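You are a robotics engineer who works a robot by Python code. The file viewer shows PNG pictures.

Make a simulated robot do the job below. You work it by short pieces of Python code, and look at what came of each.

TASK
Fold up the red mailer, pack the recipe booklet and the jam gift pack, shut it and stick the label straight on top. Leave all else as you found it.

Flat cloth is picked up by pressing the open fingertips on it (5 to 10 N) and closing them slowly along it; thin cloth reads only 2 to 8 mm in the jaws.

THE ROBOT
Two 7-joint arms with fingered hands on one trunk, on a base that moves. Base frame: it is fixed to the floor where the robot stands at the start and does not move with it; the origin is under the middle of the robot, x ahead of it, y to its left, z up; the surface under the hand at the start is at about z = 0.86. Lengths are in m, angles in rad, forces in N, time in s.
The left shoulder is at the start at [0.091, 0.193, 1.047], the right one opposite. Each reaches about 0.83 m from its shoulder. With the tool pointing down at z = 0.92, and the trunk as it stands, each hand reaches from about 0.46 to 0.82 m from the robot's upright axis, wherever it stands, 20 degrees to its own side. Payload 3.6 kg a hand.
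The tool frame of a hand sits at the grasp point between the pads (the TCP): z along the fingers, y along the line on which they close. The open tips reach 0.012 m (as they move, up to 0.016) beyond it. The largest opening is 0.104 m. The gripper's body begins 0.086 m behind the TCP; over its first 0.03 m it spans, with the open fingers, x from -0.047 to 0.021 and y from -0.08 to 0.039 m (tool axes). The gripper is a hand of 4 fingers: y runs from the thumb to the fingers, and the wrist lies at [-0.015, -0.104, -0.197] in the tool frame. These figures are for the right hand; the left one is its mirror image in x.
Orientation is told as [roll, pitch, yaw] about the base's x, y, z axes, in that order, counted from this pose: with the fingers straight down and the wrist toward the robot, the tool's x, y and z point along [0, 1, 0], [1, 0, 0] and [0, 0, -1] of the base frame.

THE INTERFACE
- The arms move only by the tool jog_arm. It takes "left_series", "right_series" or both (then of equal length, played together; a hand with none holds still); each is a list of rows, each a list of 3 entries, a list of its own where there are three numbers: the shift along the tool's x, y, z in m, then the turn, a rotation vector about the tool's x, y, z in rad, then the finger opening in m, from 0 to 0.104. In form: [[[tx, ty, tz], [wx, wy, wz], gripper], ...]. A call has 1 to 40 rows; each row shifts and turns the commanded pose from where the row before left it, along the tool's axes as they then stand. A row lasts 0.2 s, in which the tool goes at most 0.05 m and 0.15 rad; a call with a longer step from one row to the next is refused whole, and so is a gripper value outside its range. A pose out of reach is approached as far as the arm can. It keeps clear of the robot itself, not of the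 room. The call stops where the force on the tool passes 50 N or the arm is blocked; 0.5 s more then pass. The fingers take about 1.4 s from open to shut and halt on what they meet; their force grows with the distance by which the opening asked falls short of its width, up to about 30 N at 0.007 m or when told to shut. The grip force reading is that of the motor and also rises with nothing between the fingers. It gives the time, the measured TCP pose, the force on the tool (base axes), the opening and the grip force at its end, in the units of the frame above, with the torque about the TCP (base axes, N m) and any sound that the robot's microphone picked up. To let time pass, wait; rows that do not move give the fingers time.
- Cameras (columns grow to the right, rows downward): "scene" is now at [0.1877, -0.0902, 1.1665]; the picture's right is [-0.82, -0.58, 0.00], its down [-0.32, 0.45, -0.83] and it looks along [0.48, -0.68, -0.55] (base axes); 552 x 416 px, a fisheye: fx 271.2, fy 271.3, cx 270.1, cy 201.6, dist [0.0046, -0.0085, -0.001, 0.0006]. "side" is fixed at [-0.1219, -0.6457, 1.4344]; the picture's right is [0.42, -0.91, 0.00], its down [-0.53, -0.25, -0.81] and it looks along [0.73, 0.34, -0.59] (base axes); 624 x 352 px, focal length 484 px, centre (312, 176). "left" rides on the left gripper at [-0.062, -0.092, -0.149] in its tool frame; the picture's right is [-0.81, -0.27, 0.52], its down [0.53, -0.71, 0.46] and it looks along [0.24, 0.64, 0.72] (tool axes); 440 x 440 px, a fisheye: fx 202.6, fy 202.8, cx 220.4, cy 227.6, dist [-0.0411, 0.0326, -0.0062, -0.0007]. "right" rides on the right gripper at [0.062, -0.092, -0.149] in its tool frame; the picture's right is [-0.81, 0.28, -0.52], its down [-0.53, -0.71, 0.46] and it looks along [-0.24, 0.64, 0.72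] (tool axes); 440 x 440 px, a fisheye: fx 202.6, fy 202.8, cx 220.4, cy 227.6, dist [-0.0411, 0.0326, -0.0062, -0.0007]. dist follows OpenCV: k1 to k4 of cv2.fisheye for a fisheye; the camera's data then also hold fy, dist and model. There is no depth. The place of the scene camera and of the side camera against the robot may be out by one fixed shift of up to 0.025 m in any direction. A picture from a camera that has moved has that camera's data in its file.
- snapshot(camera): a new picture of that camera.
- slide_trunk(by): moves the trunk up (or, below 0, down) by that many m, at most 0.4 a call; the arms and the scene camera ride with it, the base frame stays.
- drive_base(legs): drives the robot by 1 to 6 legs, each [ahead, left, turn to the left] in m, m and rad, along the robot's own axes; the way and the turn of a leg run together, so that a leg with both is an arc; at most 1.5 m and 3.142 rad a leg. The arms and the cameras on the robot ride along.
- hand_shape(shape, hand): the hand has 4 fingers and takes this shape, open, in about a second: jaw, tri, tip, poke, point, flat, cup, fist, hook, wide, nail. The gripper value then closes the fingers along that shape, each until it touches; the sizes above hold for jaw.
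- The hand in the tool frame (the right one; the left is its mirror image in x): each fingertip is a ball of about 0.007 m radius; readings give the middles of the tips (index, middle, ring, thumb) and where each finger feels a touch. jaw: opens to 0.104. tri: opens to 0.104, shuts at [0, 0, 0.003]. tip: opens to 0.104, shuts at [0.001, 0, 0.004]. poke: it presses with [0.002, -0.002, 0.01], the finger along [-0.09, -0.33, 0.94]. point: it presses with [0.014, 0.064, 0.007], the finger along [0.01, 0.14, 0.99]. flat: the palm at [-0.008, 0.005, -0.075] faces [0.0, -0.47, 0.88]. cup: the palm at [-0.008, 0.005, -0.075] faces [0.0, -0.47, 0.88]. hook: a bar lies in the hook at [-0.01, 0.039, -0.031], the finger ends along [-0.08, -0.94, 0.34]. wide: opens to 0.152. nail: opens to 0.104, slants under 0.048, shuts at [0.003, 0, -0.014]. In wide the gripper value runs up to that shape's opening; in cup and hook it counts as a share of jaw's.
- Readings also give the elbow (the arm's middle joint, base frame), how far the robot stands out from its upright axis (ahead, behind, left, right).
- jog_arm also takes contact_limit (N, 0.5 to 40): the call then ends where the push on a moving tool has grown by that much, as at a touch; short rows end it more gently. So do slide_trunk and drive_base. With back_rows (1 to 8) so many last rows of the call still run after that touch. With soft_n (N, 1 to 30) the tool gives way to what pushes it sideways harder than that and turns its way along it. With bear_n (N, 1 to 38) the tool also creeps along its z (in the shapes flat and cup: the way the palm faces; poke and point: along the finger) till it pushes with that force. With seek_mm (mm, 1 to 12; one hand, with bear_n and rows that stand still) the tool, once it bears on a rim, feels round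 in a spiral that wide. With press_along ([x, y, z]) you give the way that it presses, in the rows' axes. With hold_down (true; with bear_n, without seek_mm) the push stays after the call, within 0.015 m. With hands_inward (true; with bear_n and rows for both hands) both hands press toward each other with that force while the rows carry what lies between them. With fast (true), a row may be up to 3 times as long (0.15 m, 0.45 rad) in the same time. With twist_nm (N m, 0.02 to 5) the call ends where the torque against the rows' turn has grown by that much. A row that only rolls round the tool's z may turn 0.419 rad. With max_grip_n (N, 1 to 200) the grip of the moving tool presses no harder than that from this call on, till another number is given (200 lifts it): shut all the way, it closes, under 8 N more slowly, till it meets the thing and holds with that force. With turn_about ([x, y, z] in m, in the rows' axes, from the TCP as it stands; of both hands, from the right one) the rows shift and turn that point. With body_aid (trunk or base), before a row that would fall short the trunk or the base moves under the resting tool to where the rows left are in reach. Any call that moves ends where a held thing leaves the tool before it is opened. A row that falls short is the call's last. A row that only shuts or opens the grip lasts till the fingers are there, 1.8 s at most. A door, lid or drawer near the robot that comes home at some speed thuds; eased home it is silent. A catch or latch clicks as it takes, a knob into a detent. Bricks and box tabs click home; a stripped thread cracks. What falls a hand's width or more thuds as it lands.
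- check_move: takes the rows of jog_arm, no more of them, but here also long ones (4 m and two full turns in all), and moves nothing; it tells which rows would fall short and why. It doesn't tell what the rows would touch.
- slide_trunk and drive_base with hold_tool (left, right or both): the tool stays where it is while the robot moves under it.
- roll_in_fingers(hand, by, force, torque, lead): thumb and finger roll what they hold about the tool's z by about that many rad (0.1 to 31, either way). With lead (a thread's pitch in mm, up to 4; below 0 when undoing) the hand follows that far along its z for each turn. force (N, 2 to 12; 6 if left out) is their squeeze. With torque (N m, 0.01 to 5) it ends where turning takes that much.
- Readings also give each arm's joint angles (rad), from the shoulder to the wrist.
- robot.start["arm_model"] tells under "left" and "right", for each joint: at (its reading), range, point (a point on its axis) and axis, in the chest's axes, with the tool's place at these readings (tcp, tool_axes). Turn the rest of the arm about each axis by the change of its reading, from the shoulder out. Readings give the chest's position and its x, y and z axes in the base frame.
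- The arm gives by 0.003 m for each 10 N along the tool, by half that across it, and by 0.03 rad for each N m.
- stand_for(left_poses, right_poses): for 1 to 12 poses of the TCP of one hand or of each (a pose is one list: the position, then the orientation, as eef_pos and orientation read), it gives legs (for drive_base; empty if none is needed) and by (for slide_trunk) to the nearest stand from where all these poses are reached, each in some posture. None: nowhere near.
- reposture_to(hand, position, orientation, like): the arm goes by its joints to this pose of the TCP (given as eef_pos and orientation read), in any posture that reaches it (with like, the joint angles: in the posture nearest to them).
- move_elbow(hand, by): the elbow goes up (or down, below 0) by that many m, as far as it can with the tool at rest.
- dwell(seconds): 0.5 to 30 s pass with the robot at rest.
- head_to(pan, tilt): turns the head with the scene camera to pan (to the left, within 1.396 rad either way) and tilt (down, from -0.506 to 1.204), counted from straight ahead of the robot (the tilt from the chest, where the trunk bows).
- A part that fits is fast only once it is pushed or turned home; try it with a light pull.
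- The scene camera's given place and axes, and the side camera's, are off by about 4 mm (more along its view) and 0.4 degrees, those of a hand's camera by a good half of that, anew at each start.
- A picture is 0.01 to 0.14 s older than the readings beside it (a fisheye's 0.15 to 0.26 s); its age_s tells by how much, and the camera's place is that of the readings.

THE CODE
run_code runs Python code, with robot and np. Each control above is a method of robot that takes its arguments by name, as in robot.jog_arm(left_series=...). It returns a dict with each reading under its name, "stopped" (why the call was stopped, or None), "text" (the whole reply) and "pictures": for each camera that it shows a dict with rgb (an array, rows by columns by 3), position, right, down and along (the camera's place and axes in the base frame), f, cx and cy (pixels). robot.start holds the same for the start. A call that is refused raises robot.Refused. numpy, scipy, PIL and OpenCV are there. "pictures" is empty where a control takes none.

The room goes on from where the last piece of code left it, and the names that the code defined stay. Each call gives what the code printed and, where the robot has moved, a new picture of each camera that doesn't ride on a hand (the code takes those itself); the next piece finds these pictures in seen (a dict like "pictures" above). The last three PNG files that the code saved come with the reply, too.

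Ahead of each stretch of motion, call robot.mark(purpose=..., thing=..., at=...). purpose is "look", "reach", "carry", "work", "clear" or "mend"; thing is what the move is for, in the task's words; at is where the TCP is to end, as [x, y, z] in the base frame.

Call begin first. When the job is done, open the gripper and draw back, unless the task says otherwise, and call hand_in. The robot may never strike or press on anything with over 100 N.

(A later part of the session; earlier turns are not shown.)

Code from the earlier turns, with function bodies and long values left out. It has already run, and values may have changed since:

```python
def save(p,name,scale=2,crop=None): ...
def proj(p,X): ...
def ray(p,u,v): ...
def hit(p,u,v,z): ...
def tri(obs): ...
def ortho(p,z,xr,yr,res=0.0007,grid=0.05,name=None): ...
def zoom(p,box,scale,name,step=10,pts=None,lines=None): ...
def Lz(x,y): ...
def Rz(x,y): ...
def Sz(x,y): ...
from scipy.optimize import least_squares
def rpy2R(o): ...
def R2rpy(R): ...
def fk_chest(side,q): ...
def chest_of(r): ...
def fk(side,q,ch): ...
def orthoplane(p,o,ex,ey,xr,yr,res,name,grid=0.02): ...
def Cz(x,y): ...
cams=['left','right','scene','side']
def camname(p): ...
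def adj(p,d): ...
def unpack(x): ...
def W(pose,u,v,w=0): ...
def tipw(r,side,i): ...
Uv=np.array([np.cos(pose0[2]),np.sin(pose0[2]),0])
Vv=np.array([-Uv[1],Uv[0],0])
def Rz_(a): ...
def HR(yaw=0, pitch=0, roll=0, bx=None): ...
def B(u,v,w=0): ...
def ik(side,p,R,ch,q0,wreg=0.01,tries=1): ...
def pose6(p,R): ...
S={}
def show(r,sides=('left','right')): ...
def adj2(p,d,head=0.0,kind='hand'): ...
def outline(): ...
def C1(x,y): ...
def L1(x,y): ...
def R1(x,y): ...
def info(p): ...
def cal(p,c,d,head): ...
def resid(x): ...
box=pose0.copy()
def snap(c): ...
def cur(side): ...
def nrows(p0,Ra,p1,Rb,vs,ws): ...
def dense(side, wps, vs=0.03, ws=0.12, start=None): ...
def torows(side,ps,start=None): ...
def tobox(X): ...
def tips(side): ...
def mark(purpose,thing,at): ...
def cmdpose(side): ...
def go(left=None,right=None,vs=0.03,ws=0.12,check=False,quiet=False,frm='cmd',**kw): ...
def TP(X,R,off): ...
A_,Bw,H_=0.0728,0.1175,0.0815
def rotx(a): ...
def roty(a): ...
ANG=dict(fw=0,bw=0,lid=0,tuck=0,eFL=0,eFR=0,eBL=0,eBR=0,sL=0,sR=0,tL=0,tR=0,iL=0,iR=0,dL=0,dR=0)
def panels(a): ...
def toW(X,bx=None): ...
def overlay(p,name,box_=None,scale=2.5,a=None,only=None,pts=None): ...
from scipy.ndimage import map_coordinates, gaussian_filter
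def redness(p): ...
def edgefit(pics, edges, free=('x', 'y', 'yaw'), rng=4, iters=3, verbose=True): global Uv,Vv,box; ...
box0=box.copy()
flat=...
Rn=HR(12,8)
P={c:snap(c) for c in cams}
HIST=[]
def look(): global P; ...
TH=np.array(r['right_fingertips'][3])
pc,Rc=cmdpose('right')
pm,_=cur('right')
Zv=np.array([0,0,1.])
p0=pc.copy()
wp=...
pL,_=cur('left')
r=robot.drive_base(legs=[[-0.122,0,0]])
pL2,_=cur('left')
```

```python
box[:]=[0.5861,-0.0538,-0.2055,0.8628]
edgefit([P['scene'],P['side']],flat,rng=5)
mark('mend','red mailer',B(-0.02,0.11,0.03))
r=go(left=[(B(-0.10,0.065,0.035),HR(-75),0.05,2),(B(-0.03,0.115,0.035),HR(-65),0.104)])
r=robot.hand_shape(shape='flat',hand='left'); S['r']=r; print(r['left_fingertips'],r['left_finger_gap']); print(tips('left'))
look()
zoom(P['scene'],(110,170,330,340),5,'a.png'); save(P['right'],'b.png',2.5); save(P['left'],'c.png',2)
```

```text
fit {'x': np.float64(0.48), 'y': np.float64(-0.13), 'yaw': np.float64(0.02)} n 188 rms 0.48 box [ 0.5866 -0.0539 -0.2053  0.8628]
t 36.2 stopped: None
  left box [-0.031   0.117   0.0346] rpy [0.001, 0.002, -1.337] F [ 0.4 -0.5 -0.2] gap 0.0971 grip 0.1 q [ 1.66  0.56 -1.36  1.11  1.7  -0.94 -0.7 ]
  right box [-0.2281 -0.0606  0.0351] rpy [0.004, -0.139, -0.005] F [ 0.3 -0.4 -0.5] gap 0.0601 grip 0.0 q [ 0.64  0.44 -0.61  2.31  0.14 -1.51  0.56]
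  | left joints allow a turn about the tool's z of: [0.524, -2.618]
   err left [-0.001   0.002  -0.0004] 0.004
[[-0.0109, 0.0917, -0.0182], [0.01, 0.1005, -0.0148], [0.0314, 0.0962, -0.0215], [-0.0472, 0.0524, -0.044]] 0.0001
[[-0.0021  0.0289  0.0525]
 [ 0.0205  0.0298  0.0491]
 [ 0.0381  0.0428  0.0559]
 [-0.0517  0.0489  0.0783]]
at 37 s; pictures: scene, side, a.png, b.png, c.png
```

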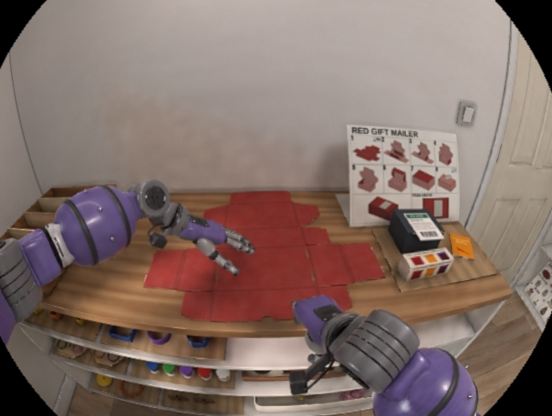

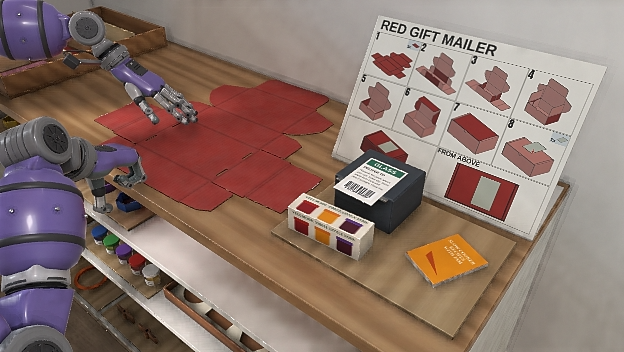

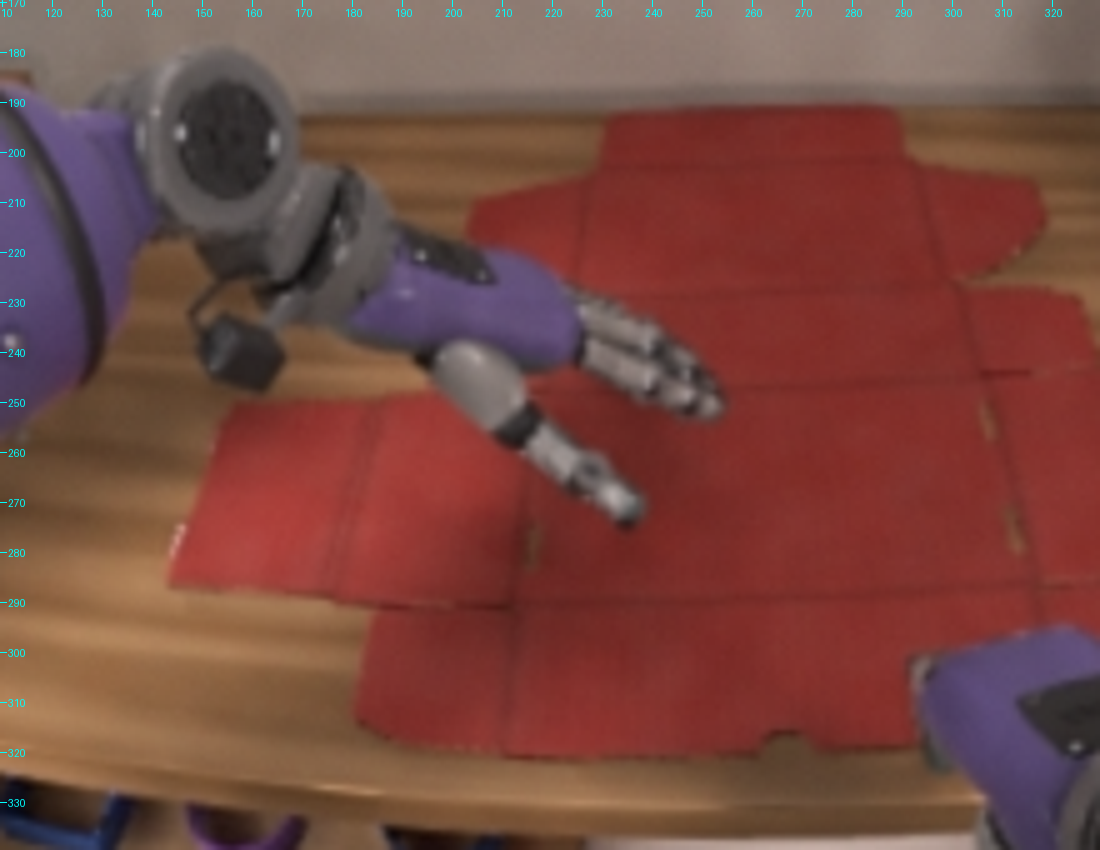

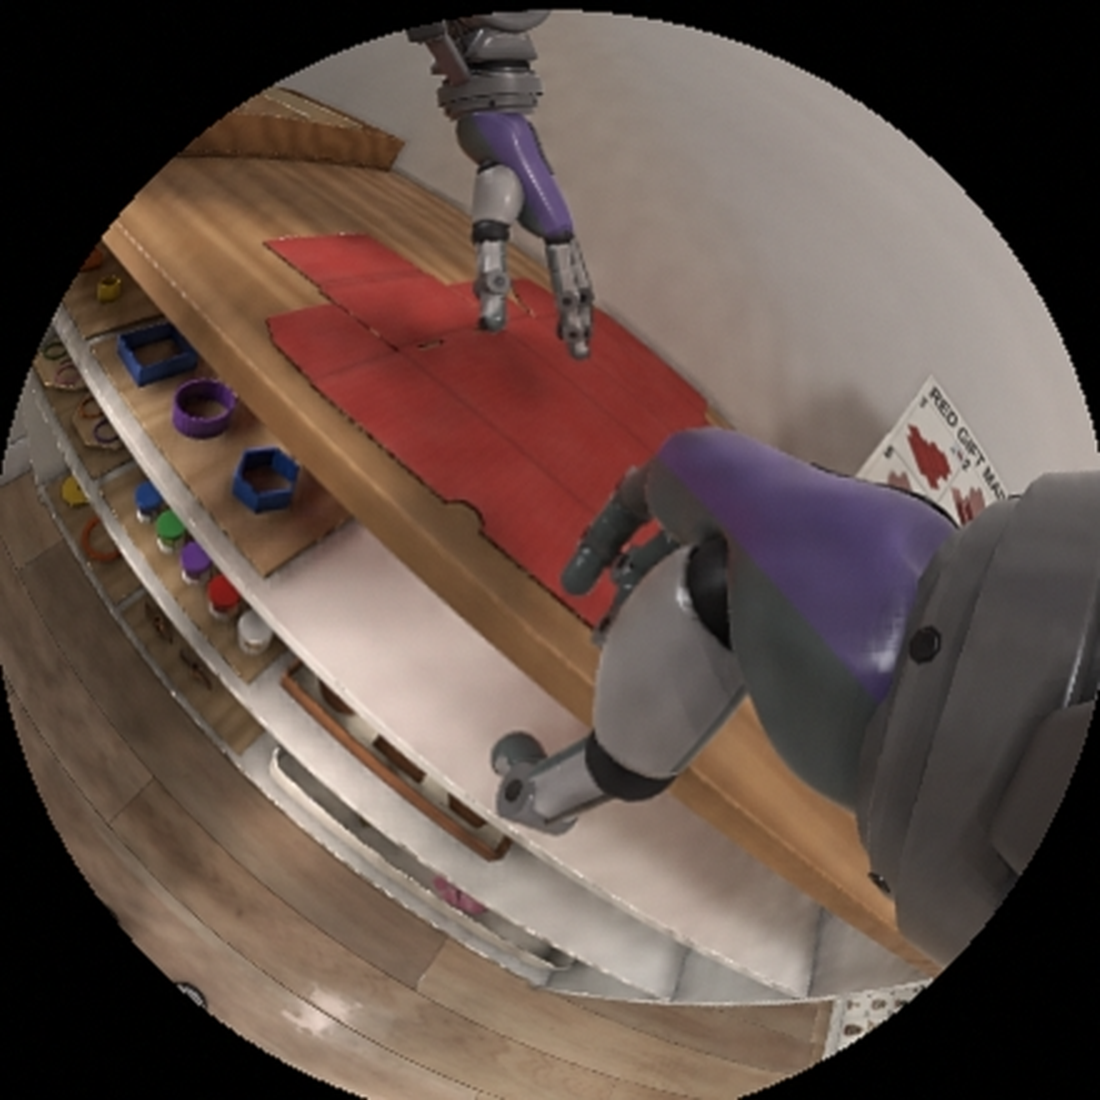

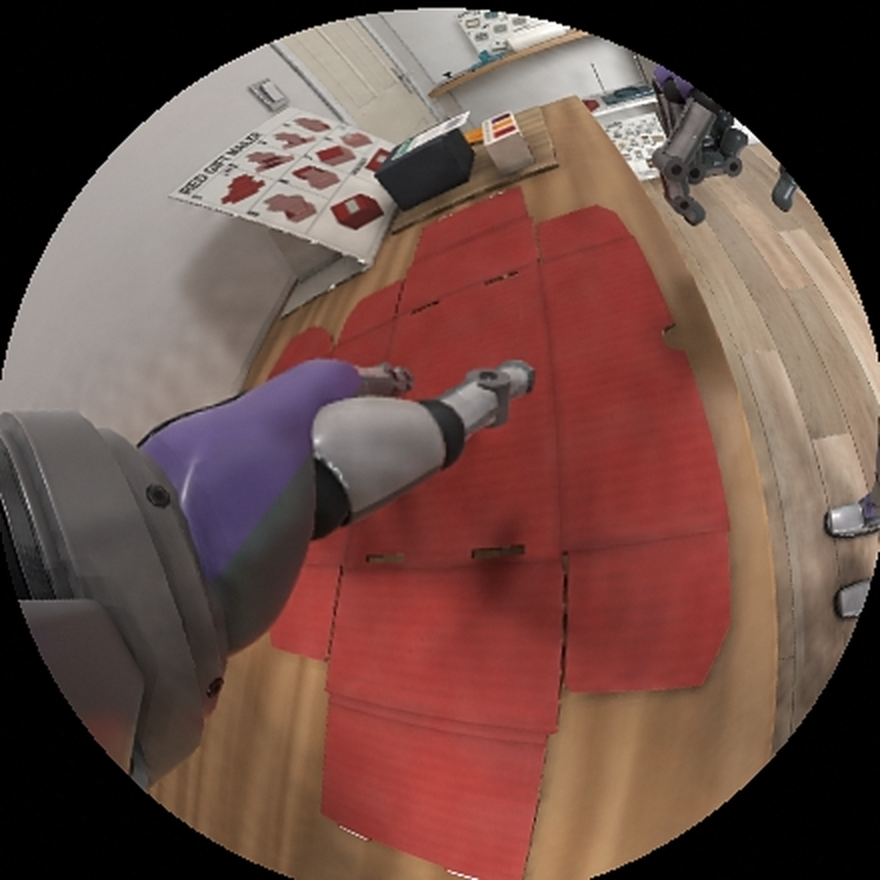

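```python
MF=np.array([0.01,0.1005,-0.0148])
Rl=HR(-63,0,0)
print(tips('left'))
tgt=TP(B(0.045,0.012,0.016),Rl,MF)
c=go(left=[(tgt,Rl,0.104),(tgt-Zv*0.012,Rl,0.104)],check=True)
if 'every row' in c['text']:
    mark('reach','red mailer',tgt-Zv*0.008)
    r=go(left=[(tgt,Rl,0.104,4)],quiet=True)
    dn=[float(x) for x in Rl.T@(-Zv)]
    r=go(left=[(tgt,Rl,0.104,5)],bear_n=8,press_along=dn); print(tips('left'))
    pc,Rc=cmdpose('left'); U0=Rz_(box0[2])[:,0]
    mark('carry','red mailer',pc-U0*0.122)
    look(); edgefit([P['scene'],P['side']],flat,rng=5)
    pL=tipw(S['r'],'left',1)
    r=go(left=[(pc-U0*0.006,Rc,0.104,1),(pc-U0*0.116,Rc,0.104,9),(pc-U0*0.122,Rc,0.104,1)],bear_n=8,press_along=dn,hold_down=True); print(tips('left'))
    box[:2]+=(tipw(S['r'],'left',1)-pL)[:2]
    look(); overlay(P['scene'],'a.png',(110,170,430,400),4)
```

```text
[[-0.0021  0.0289  0.0525]
 [ 0.0205  0.0298  0.0491]
 [ 0.0381  0.0428  0.0559]
 [-0.0517  0.0489  0.0783]]
3 rows: every row is in reach
left 
   err left [ 0.0007  0.0002 -0.0022] 0.007
t 40.0 stopped: None
  left box [-0.0098  0.0968 -0.0138] rpy [-0.001, -0.011, -1.308] F [0.2 1.  2.1] gap 0.0001 grip 0.0 q [ 1.6   0.42 -1.36  0.86  1.75 -0.87 -0.83]
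  right box [-0.2284 -0.0605  0.0348] rpy [0.004, -0.138, -0.005] F [-0.6 -0.8 -0.8] gap 0.0601 grip 0.0 q [ 0.64  0.44 -0.61  2.31  0.14 -1.51  0.55]
  | left_touch: [-, [0.0107, 0.1053, -0.0127], -, -]
  | left joints allow a turn about the tool's z of: [0.175, -2.269]
   err left [-0.0003 -0.0002 -0.015 ] 0.011
[[ 0.0232  0.0096  0.0078]
 [ 0.0472  0.007   0.0042]
 [ 0.063   0.0242  0.0101]
 [-0.0216  0.0283  0.0344]]
fit {'x': np.float64(-0.09), 'y': np.float64(0.01), 'yaw': np.float64(-0.01)} n 195 rms 0.45 box [ 0.5865 -0.0539 -0.2054  0.8628]
t 42.7 stopped: None
  left box [-0.1279  0.0994 -0.0208] rpy [0.007, -0.032, -1.293] F [ 3.  -0.7  9.1] gap 0.0961 grip 0.2 q [ 1.51  0.78 -1.46  1.62  1.39 -0.7  -0.28]
  right box [-0.2283 -0.0607  0.0348] rpy [0.004, -0.138, -0.005] F [-0.4 -0.4 -0.6] gap 0.0601 grip 0.0 q [ 0.64  0.44 -0.61  2.31  0.14 -1.51  0.55]
  | left_still pressing with: 8
  | left_touch: [-, [0.0116, 0.1073, -0.0167], -, -]
  | left joints allow a turn about the tool's z of: [1.92, -3.316]
   err left [ 0.0039 -0.0025 -0.0044] 0.027
[[-0.0952  0.0094  0.0067]
 [-0.0684  0.01    0.0043]
 [-0.0536  0.0282  0.0062]
 [-0.1395  0.0315  0.0282]]
at 43 s; pictures: scene, side, a.png
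```

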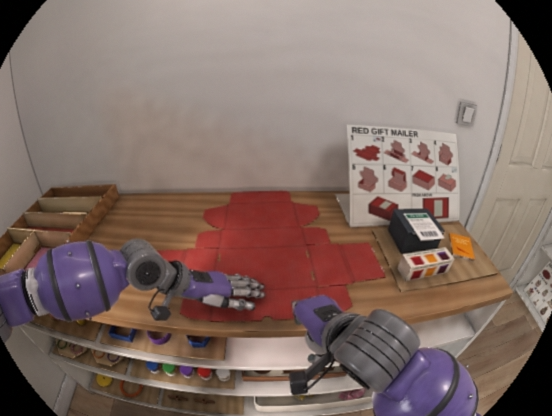

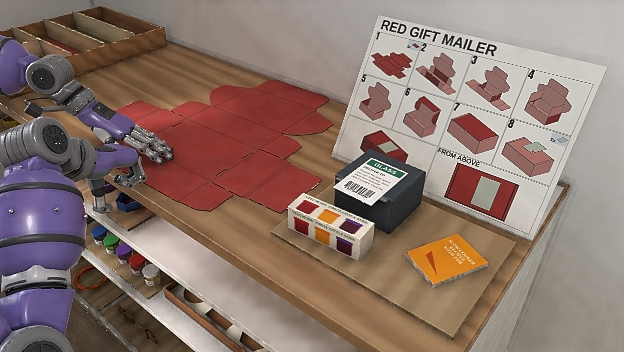

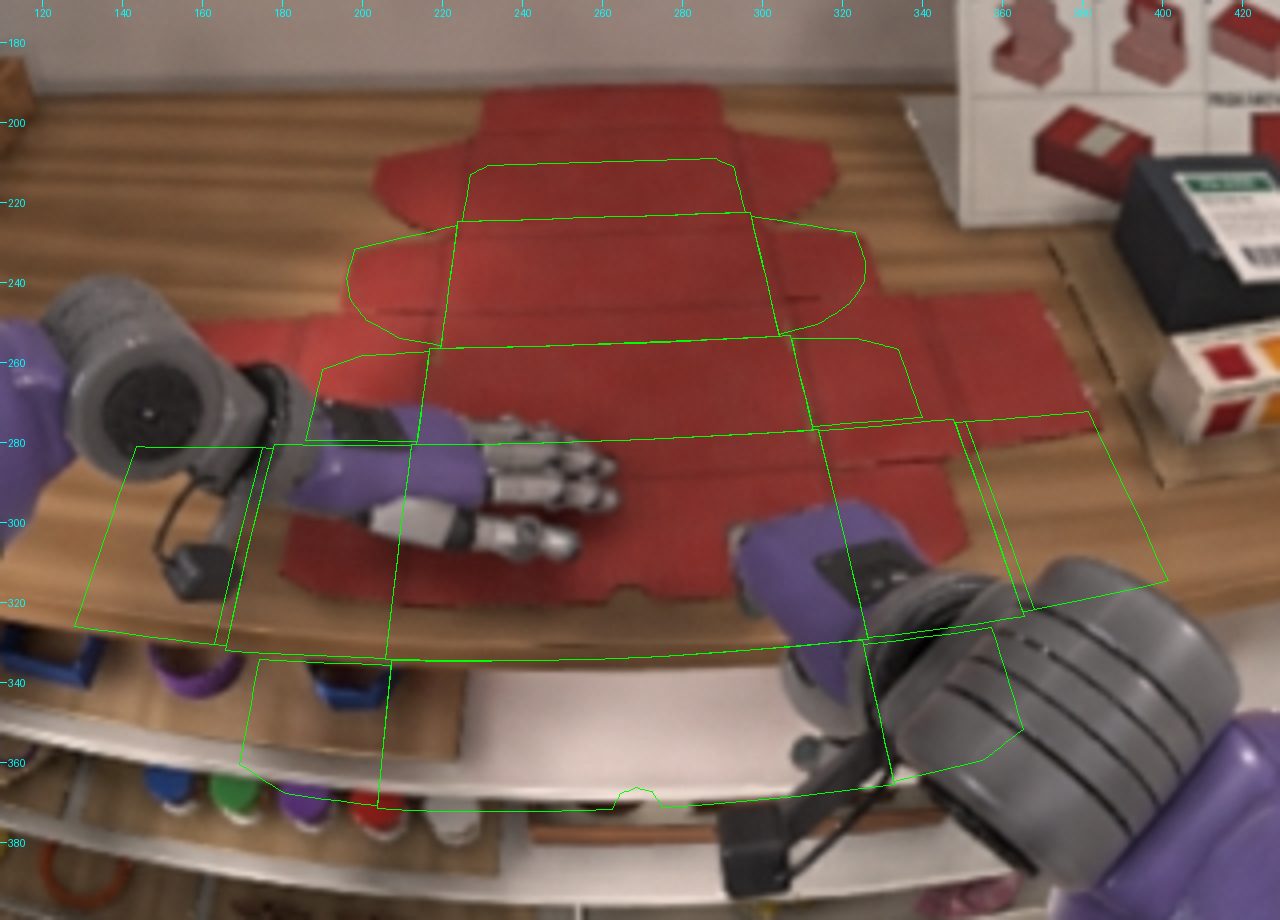

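```python
box[:]=[0.5865,-0.0539,-0.2054,0.8628]
edgefit([P['scene'],P['side']],flat,rng=5)
T0=box0.copy()
def Tb(u,v,w=0): return W(T0,u,v,w)
U0=Rz_(T0[2])[:,0]; V0=Rz_(T0[2])[:,1]
IX=np.array([0.0,0.037,-0.0047])
Rl=HR(-15,-8,0,T0); Rr=HR(8,-8,0,T0)
pl=TP(Tb(0.082,0.24,0.014),Rl,MF); pr=TP(Tb(0.102,-0.235,0.016),Rr,IX)
pc,Rc=cmdpose('left'); pcr,Rcr=cmdpose('right')
Lw=[(pc+Zv*0.03+V0*0.005,Rc,0.104,2),(pl+Zv*0.02,Rl,0.104,9),(pl,Rl,0.104,2)]
Rw=[(pr+Zv*0.02,Rr,0.06,11),(pr,Rr,0.06,2)]
c=go(left=Lw,right=Rw,check=True)
if 'every row' in c['text']:
    mark('mend','red mailer',pr)
    r=go(left=Lw,right=Rw); print(tips('left'),tips('right'))
    look(); overlay(P['scene'],'a.png',(110,150,430,360),4); save(P['right'],'b.png',2)
```

```text
fit {'x': np.float64(-0.11), 'y': np.float64(0.11), 'yaw': np.float64(-0.04)} n 194 rms 0.45 box [ 0.5864 -0.0538 -0.2058  0.8628]
13 rows: every row is in reach
left 
t 46.1 stopped: None
  left box [-0.015   0.2566  0.013 ] rpy [0.0, 0.141, -0.507] F [ 0.9 -0.  -1. ] gap 0.0961 grip 0.1 q [ 1.64  0.77 -1.41  1.22  1.25 -0.92  0.24]
  right box [ 0.048  -0.242   0.0164] rpy [0.0, 0.137, -0.113] F [-0.3  0.1 -0.6] gap 0.0601 grip 0.1 q [ 1.66  0.18 -0.48  0.28  0.63 -0.99 -0.22]
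  | left joints allow a turn about the tool's z of: [0.698, -1.745]
  | right joints allow a turn about the tool's z of: [0.524, 0.0]
   err left [-0.0007 -0.0004 -0.0003] 0.003
   err right [-0.0008  0.0008 -0.0001] 0.006
[[0.075  0.2154 0.0238]
 [0.0916 0.235  0.0182]
 [0.091  0.2581 0.0225]
 [0.0323 0.1985 0.0521]] [[ 0.0851 -0.2386  0.016 ]
 [ 0.0516 -0.2506  0.0632]
 [ 0.0502 -0.2671  0.0716]
 [ 0.0111 -0.2454  0.0272]]
at 46 s; pictures: scene, side, a.png, b.png
```

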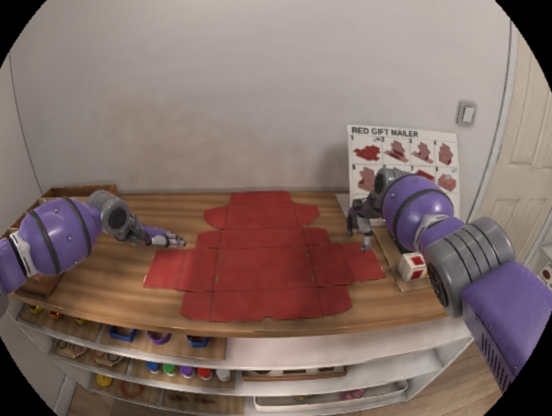

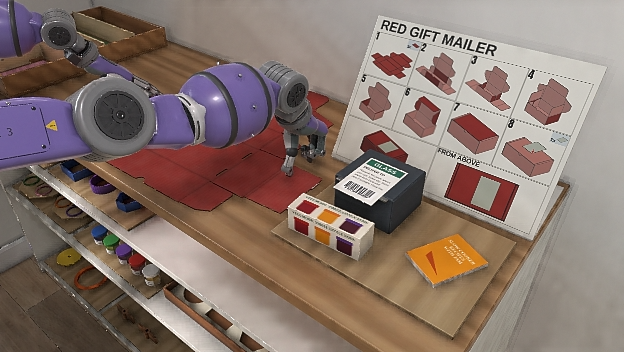

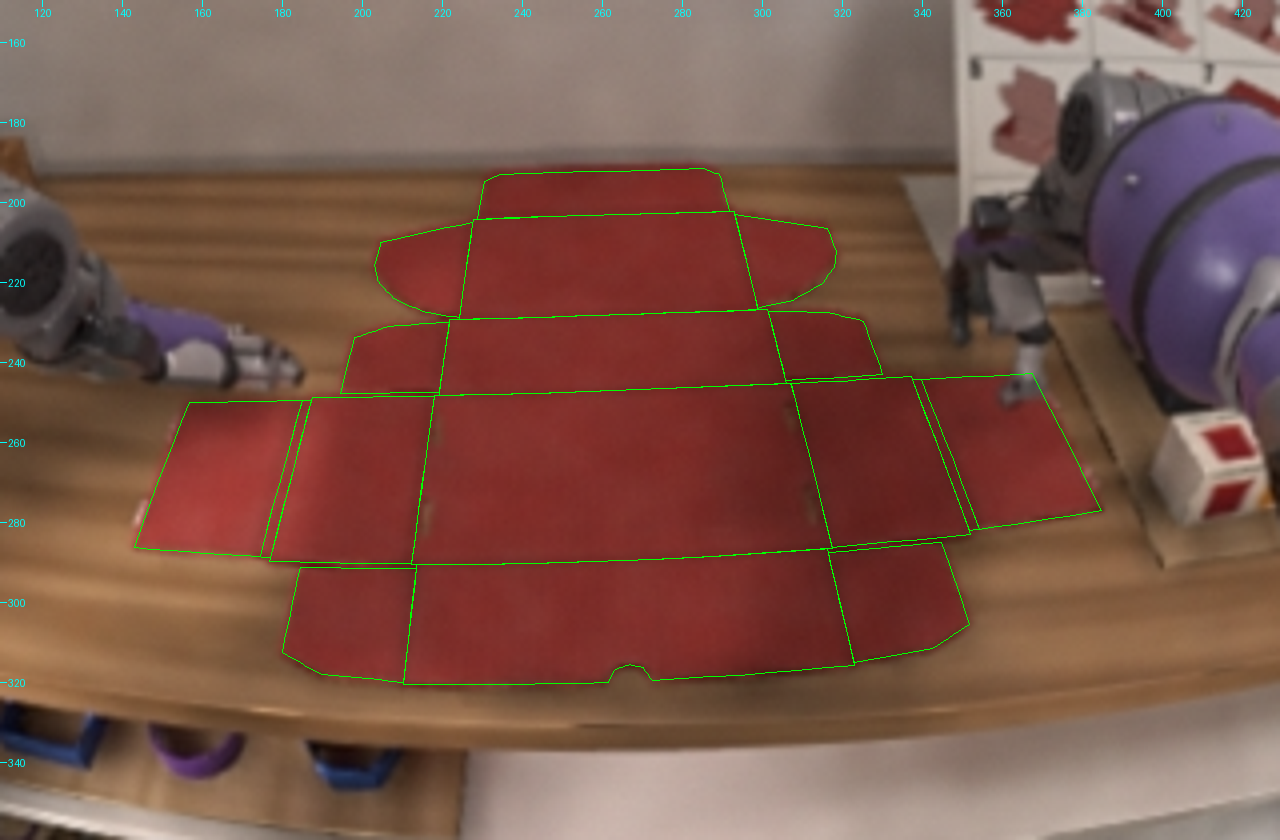

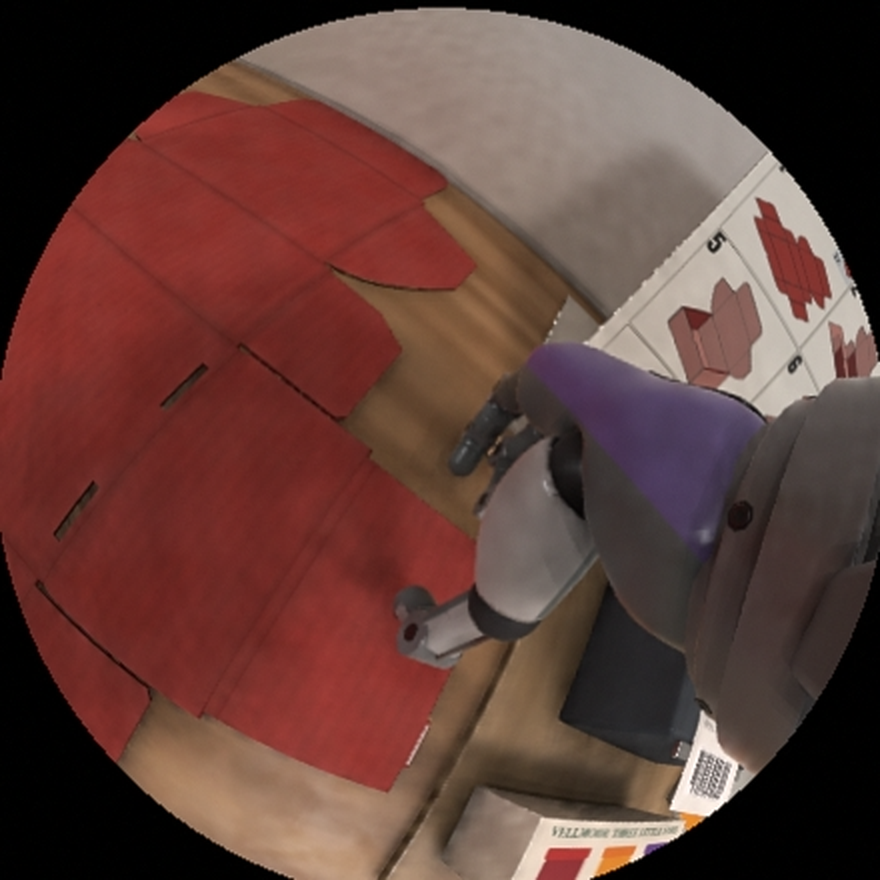

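```python
dn=[float(x) for x in Rl.T@(-Zv)]
Lw=[(TP(Tb(0.080,0.24,0.001),Rl,MF),Rl,0.104,2),(TP(Tb(0.078,0.24,0.001),Rl,MF),Rl,0.104,3),(TP(Tb(0.066,0.24,0.001),Rl,MF),Rl,0.104,3),(TP(Tb(-0.038,0.24,0.001),Rl,MF),Rl,0.104,8),(TP(Tb(-0.045,0.24,0.001),Rl,MF),Rl,0.104,2)]
Rw=[(TP(Tb(0.100,-0.235,0.006),Rr,IX),Rr,0.06,2),(TP(Tb(0.098,-0.235,0.006),Rr,IX),Rr,0.06,3),(TP(Tb(0.078,-0.235,0.006),Rr,IX),Rr,0.06,3),(TP(Tb(-0.038,-0.235,0.006),Rr,IX),Rr,0.06,8),(TP(Tb(-0.045,-0.235,0.006),Rr,IX),Rr,0.06,2)]
mark('carry','red mailer',Rw[-1][0])
r=go(left=Lw,right=Rw,bear_n=2.5,press_along=dn); print(tips('left'),tips('right'))
box[:3]=[*Tb(-0.119,0)[:2],T0[2]]
look(); overlay(P['scene'],'a.png',(110,170,430,400),4); save(P['right'],'b.png',2)
```

```text
t 50.2 stopped: None
  left box [-0.1414  0.2622 -0.0031] rpy [0.003, 0.131, -0.505] F [0.2 0.1 3.4] gap 0.0961 grip 0.2 q [ 1.48  1.11 -1.4   1.84  0.98 -0.92  0.62]
  right box [-0.0972 -0.2344  0.0046] rpy [0.0, 0.131, -0.112] F [ 1.1 -1.1  3.6] gap 0.0599 grip 0.1 q [ 0.99  0.55 -0.4   1.58  0.6  -1.41  0.22]
  | left_touch: [-, [0.0101, 0.1061, -0.0139], -, -]
  | right_touch: [[0.0031, 0.0365, 0.002], -, -, -]
  | left joints allow a turn about the tool's z of: [2.443, -2.793]
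  | right joints allow a turn about the tool's z of: [2.094, -1.396]
   err left [-0.0003 -0.0001 -0.0034] 0.01
   err right [ 0.0008  0.0022 -0.0019] 0.01
[[-0.0514  0.2211  0.0087]
 [-0.0359  0.2396  0.0016]
 [-0.0355  0.2638  0.0075]
 [-0.0944  0.2042  0.0365]] [[-0.0601 -0.2309  0.0044]
 [-0.0939 -0.2431  0.0514]
 [-0.0954 -0.2596  0.0598]
 [-0.1342 -0.2378  0.0151]]
at 50 s; pictures: scene, side, a.png, b.png
```

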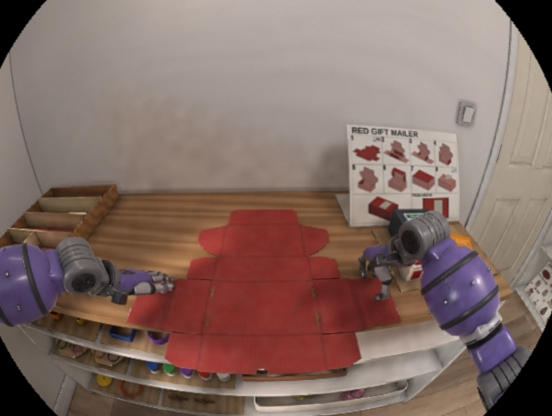

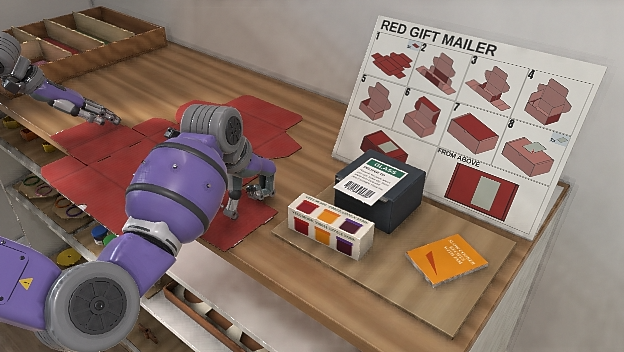

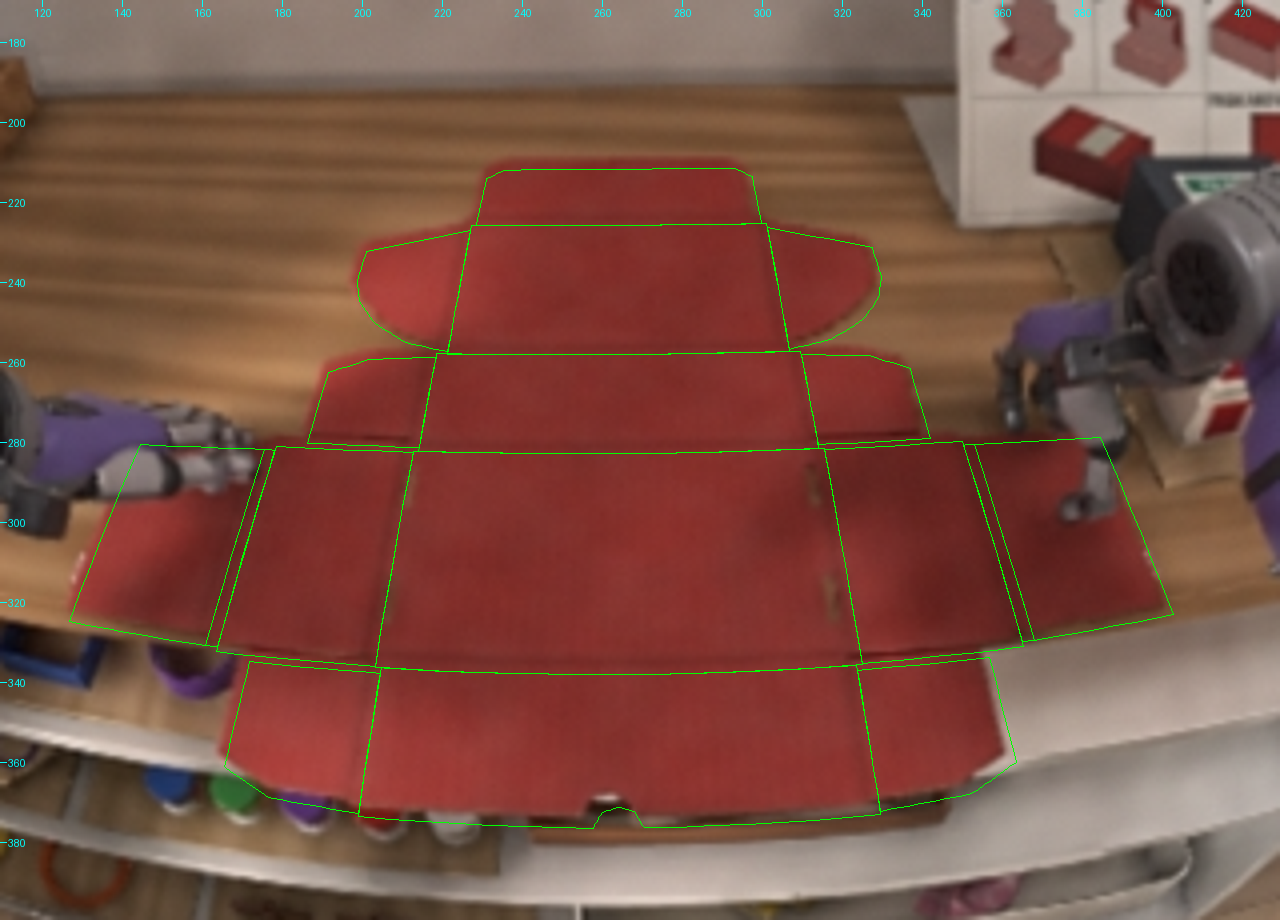

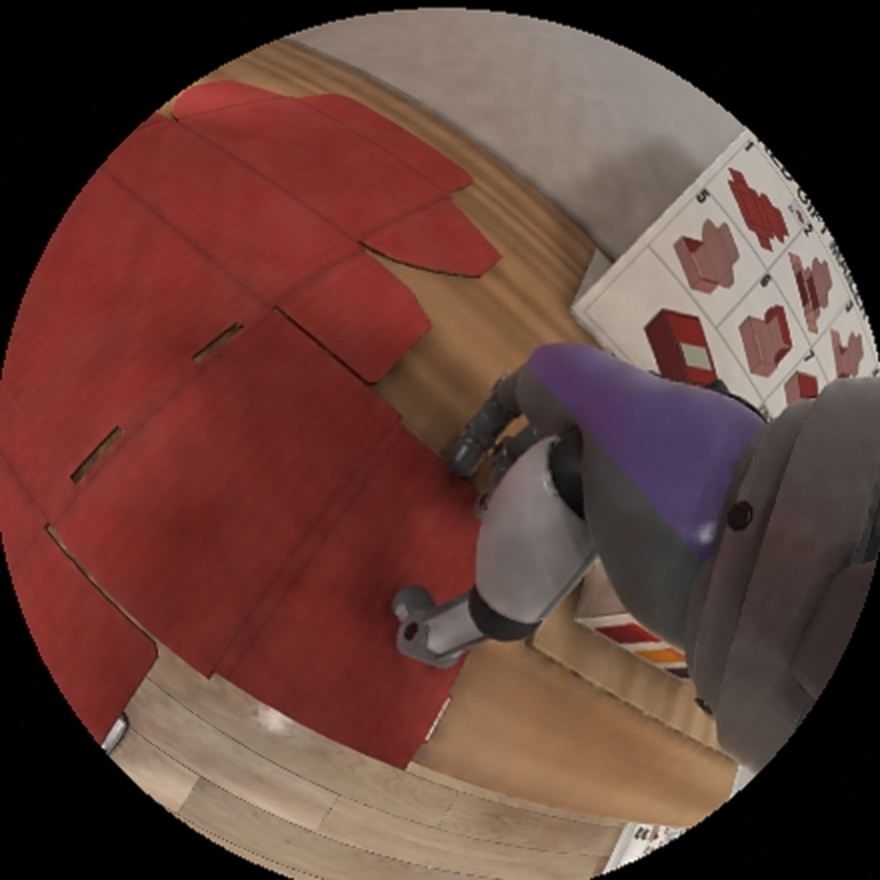

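```python
import inspect
_src=None
def edgefit(pics,edges,free=('x','y','yaw'),rng=4,iters=3,verbose=True):
    global box,Uv,Vv
    def apply(x):
        b=box.copy(); a=dict(ANG)
        for k,v in zip(free,x):
            if k in('x','y','yaw','z'): b[('x','y','yaw','z').index(k)]+=v*(0.001 if k!='yaw' else 0.01)
            else: a[k]+=v
        return b,a
    def samples(b,a):
        pn=panels(a); E=[]
        for k,i in edges:
            v=pn[k]; p0,p1=v[i],v[(i+1)%len(v)]; c=v.mean(0)
            for t in np.linspace(.12,.88,8): q=p0+(p1-p0)*t; E.append([q,q+(p1-p0)*.01,q+(c-q)*.02])
        return toW(np.array(E),b)
    x=np.zeros(len(free)); RD=[redness(p) for p in pics]
    for it in range(iters):
        E=samples(*apply(x)); M=[]
        for j,p in enumerate(pics):
            Rd=RD[j]; uv=proj(p,E)
            for e in range(len(E)):
                t=uv[e,1]-uv[e,0]; n=np.array([-t[1],t[0]])/np.linalg.norm(t)
                if n@(uv[e,2]-uv[e,0])>0: n=-n
                s=np.arange(-rng-2,rng+2.01,.25); q=uv[e,0]+s[:,None]*n
                if q.min()<1 or q[:,0].max()>Rd.shape[1]-2 or q[:,1].max()>Rd.shape[0]-2: continue
                v=map_coordinates(Rd,[q[:,1],q[:,0]],order=1)
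                if v[:4].mean()<.36 or not .015<v[-4:].mean()<.28: continue
                mid=(v[:4].mean()+v[-4:].mean())/2; k=np.argmax(v<mid); ss=s[k-1]+.25*(v[k-1]-mid)/(v[k-1]-v[k])
                M.append((j,e,uv[e,0]+ss*n,n))
        def f(x):
            E=samples(*apply(x)); U=[proj(p,E[:,0]) for p in pics]
            return np.array([(U[j][e]-q)@n for j,e,q,n in M]+list(x*0.02))
        s=least_squares(f,x,loss='cauchy',f_scale=.7); x=s.x
    b,a=apply(x); box=b; ANG.update(a); Uv=Rz_(box[2])[:,0]; Vv=Rz_(box[2])[:,1]
    if verbose: print('fit',{k:(round(float(ANG[k]),1) if k in ANG else round(float(v),1)) for k,v in zip(free,x)},'n',len(M),'med',np.median(abs(s.fun)).round(2),'bench',(Rz_(-T0[2])@(B(0,0)-Tb(0,0)))[:2].round(4),'yaw',round(np.degrees(box[2]-T0[2]),1))
edgefit([P['scene'],P['side']],flat,free=('x','y','yaw','fw'),rng=6)
TH=np.array([0.0001,-0.0382,-0.0056])
Rl=HR(-88,-12); Rr=HR(25,28)
pl=TP(B(0.035,0.03,0.012),Rl,MF); pr=TP(B(-0.170,-0.075,-0.018),Rr,TH)
pc,Rc=cmdpose('left'); pcr,Rcr=cmdpose('right')
Lw=[(pc+Zv*0.025+Uv*0.004,Rc,0.104,2),(pl+Zv*0.02,Rl,0.104,10),(pl,Rl,0.104,3)]
Rw=[(pcr+Zv*0.025+Uv*0.004,Rcr,0.06,2),(pr+Zv*0.045,Rr,0.06,10),(pr,Rr,0.06,3)]
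c=go(left=Lw,right=Rw,check=True)
if 'every row' in c['text']:
    mark('reach','front wall of the red mailer',pr)
    r=go(left=Lw,right=Rw,quiet=True)
    mark('work','red mailer',pl-Zv*0.02)
    r=go(left=[(pl-Zv*0.012,Rl,0.104,2),(pl-Zv*0.012,Rl,0.104,4)],bear_n=14,press_along=[float(x) for x in Rl.T@(-Zv)],hold_down=True); print(tips('left'),tips('right'))
    look(); edgefit([P['scene'],P['side']],flat,free=('x','y','yaw','fw'),rng=4); overlay(P['scene'],'a.png',(110,170,430,416),4); save(P['right'],'b.png',2); save(P['left'],'c.png',2)
```

```text
fit {'x': 7.5, 'y': 2.7, 'yaw': -0.4, 'fw': 0.2} n 194 med 0.36 bench [-0.1123  0.0044] yaw -0.3
15 rows: every row is in reach
left 
   err left [-0.0004 -0.0001  0.0014] 0.004
   err right [-0.0022 -0.0031  0.001 ] 0.006
t 55.4 stopped: None
  left box [ 0.0225  0.1302 -0.002 ] rpy [0.005, 0.164, -1.788] F [-1.7  0.8 11.4] gap 0.0961 grip 0.1 q [ 1.59  0.57 -1.33  1.17  1.67 -1.2  -1.06]
  right box [-0.1399 -0.0608 -0.005 ] rpy [-0.002, -0.485, 0.18] F [-0.4  0.5  0.4] gap 0.0605 grip 0.0 q [ 0.17  0.49 -0.5   2.31 -0.06 -0.75  0.39]
  | left_mean force: [0.4, 3.36, 10.66]
  | left_still pressing with: 14
  | left_touch: [-, [0.0096, 0.1097, -0.0198], -, -]
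  | right_mean force: [-0.13, -0.12, -0.18]
  | left joints allow a turn about the tool's z of: [0.698, -3.491]
   err left [ 0.001  -0.0007 -0.0084] 0.046
[[ 0.0131  0.0314  0.0065]
 [ 0.0359  0.0194  0.004 ]
 [ 0.0586  0.0305  0.0054]
 [-0.017   0.0656  0.0355]] [[-0.1122 -0.048   0.0164]
 [-0.1589 -0.0792  0.0347]
 [-0.1588 -0.0971  0.0398]
 [-0.1731 -0.0759 -0.0179]]
fit {'x': -0.8, 'y': -0.6, 'yaw': -0.1, 'fw': 1.3} n 215 med 0.36 bench [-0.1129  0.0037] yaw -0.3
at 55 s; pictures: scene, side, a.png, b.png, c.png
```

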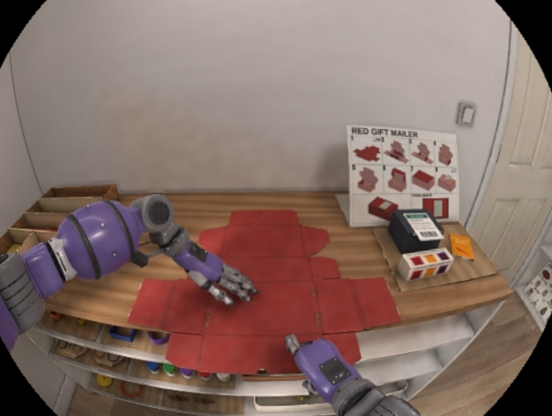

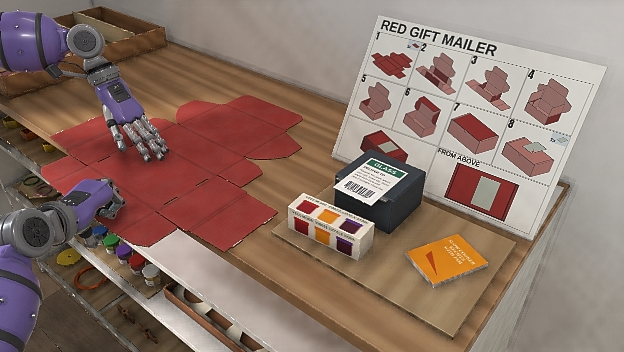

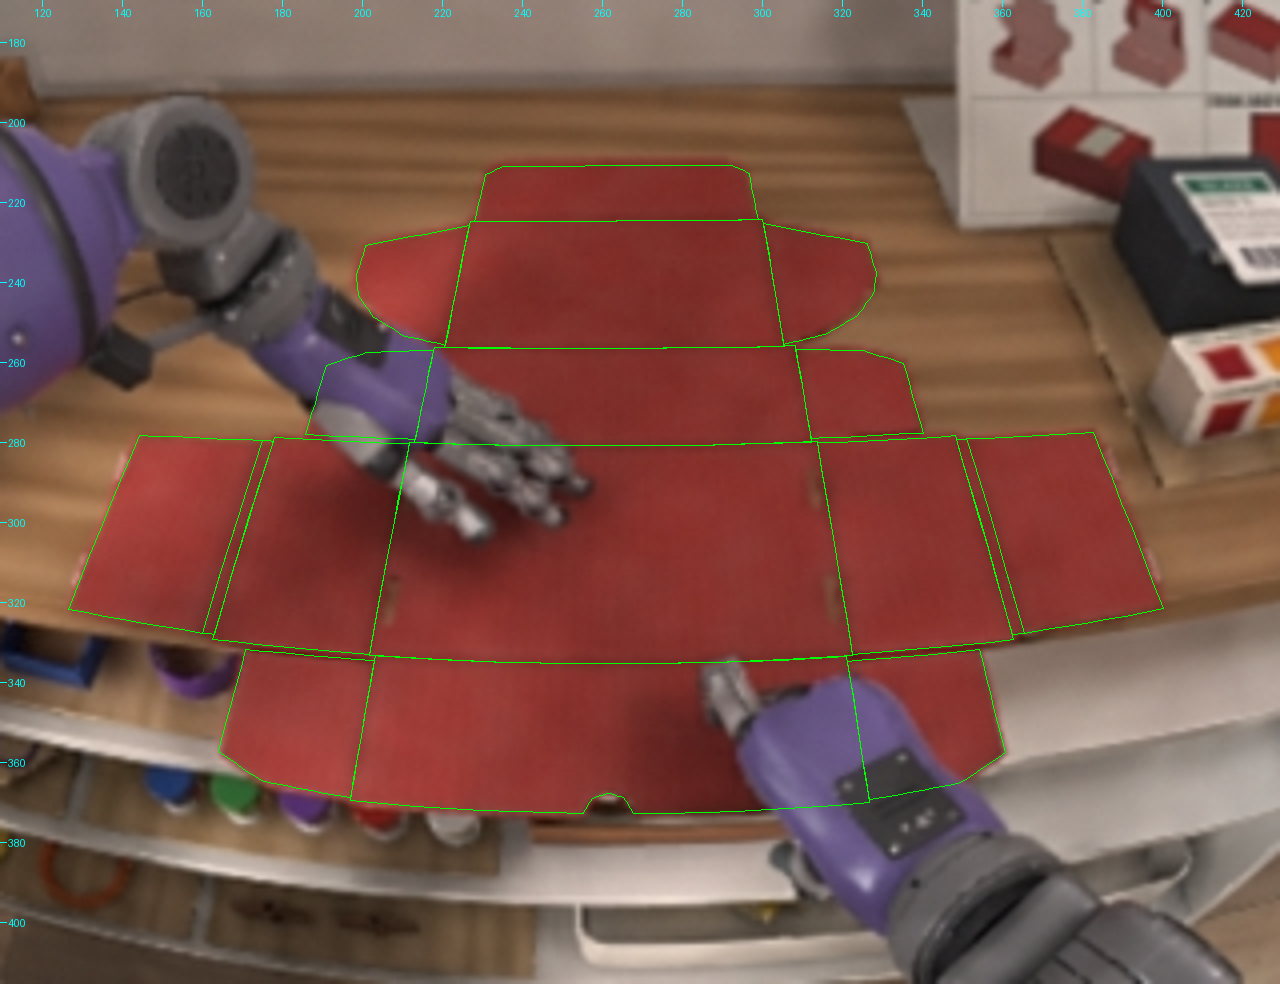

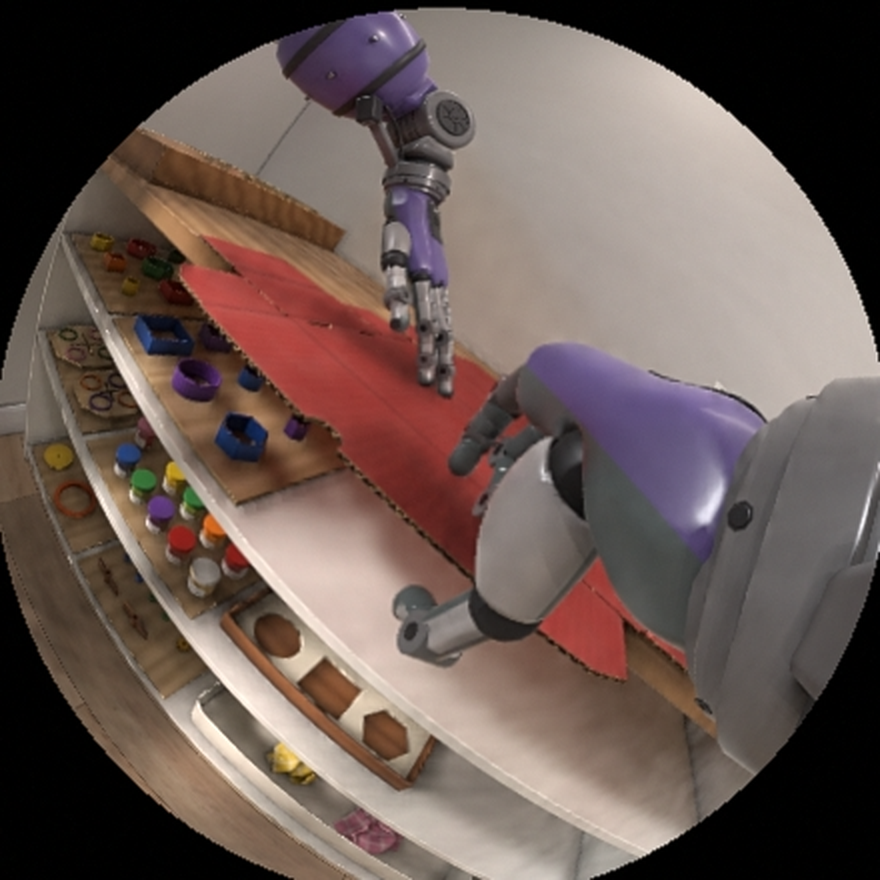

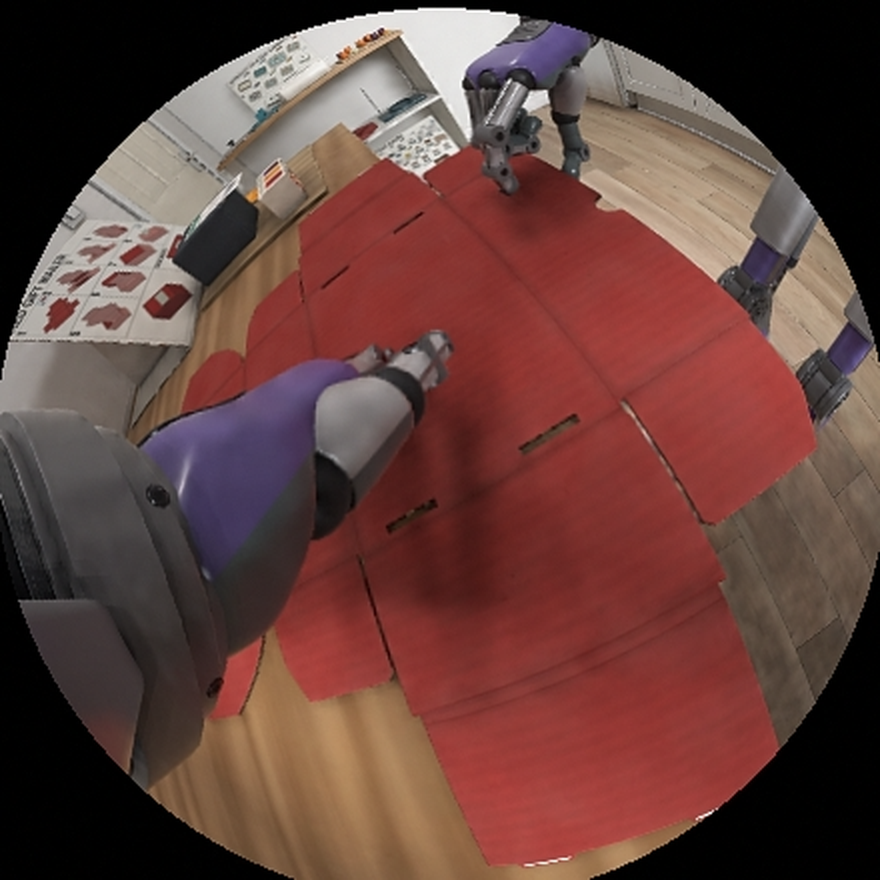

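```python
def fwpt(th,r,n,v): 
    t=np.radians(th); return B(-A_-r*np.cos(t)-n*np.sin(t),v,r*np.sin(t)-n*np.cos(t))
Rw=[(TP(B(-0.147,-0.075,-0.017),HR(25,28),TH),HR(25,28),0.06,2)]
for th in [4,12,22,34,46,58,70,82,94,105,114,121,125]:
    R_=HR(25,np.interp(th,[0,60,125],[28,12,0])); rr_=np.interp(th,[0,40,80],[0.073,0.071,0.066])
    Rw.append((TP(fwpt(th,rr_,0.0105,-0.075),R_,TH),R_,0.06,1))
Rw+= [Rw[-1]]*3
mark('work','front wall of the red mailer',Rw[-1][0])
r=go(right=Rw); print(tips('right'))
look(); ANG['fw']=125; overlay(P['scene'],'a.png',(110,170,430,416),4); overlay(P['side'],'b.png',(20,60,330,280),4); overlay(P['left'],'c.png')
```

```text
t 59.5 stopped: None
  left box [0.0238 0.1283 0.0013] rpy [0.012, 0.157, -1.777] F [ 3.4 -3.3 12.9] gap 0.0961 grip 0.1 q [ 1.59  0.57 -1.32  1.18  1.67 -1.19 -1.05]
  right box [-0.0116 -0.0589  0.0556] rpy [-0.002, 0.002, 0.184] F [-2.3 -0.2  1.8] gap 0.0604 grip 0.0 q [ 0.99  0.3  -0.55  1.88  0.46 -1.54  0.26]
  | left_mean force: [2.35, -4.56, 12.59]
  | left_still pressing with: 14
  | left_touch: [-, [0.0108, 0.107, -0.0159], -, -]
  | right_mean force: [-2.34, 1.18, 1.42]
  | right_touch: [-, -, -, [-0.0017, -0.0331, -0.0022]]
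  | right joints allow a turn about the tool's z of: [1.571, -3.142]
   err right [-0.0027  0.      0.0011] 0.003
[[ 0.0219 -0.0432  0.0602]
 [-0.0111 -0.0684  0.1023]
 [-0.0079 -0.0848  0.1104]
 [-0.0446 -0.0744  0.0613]]
at 59 s; pictures: scene, side, a.png, b.png, c.png
```

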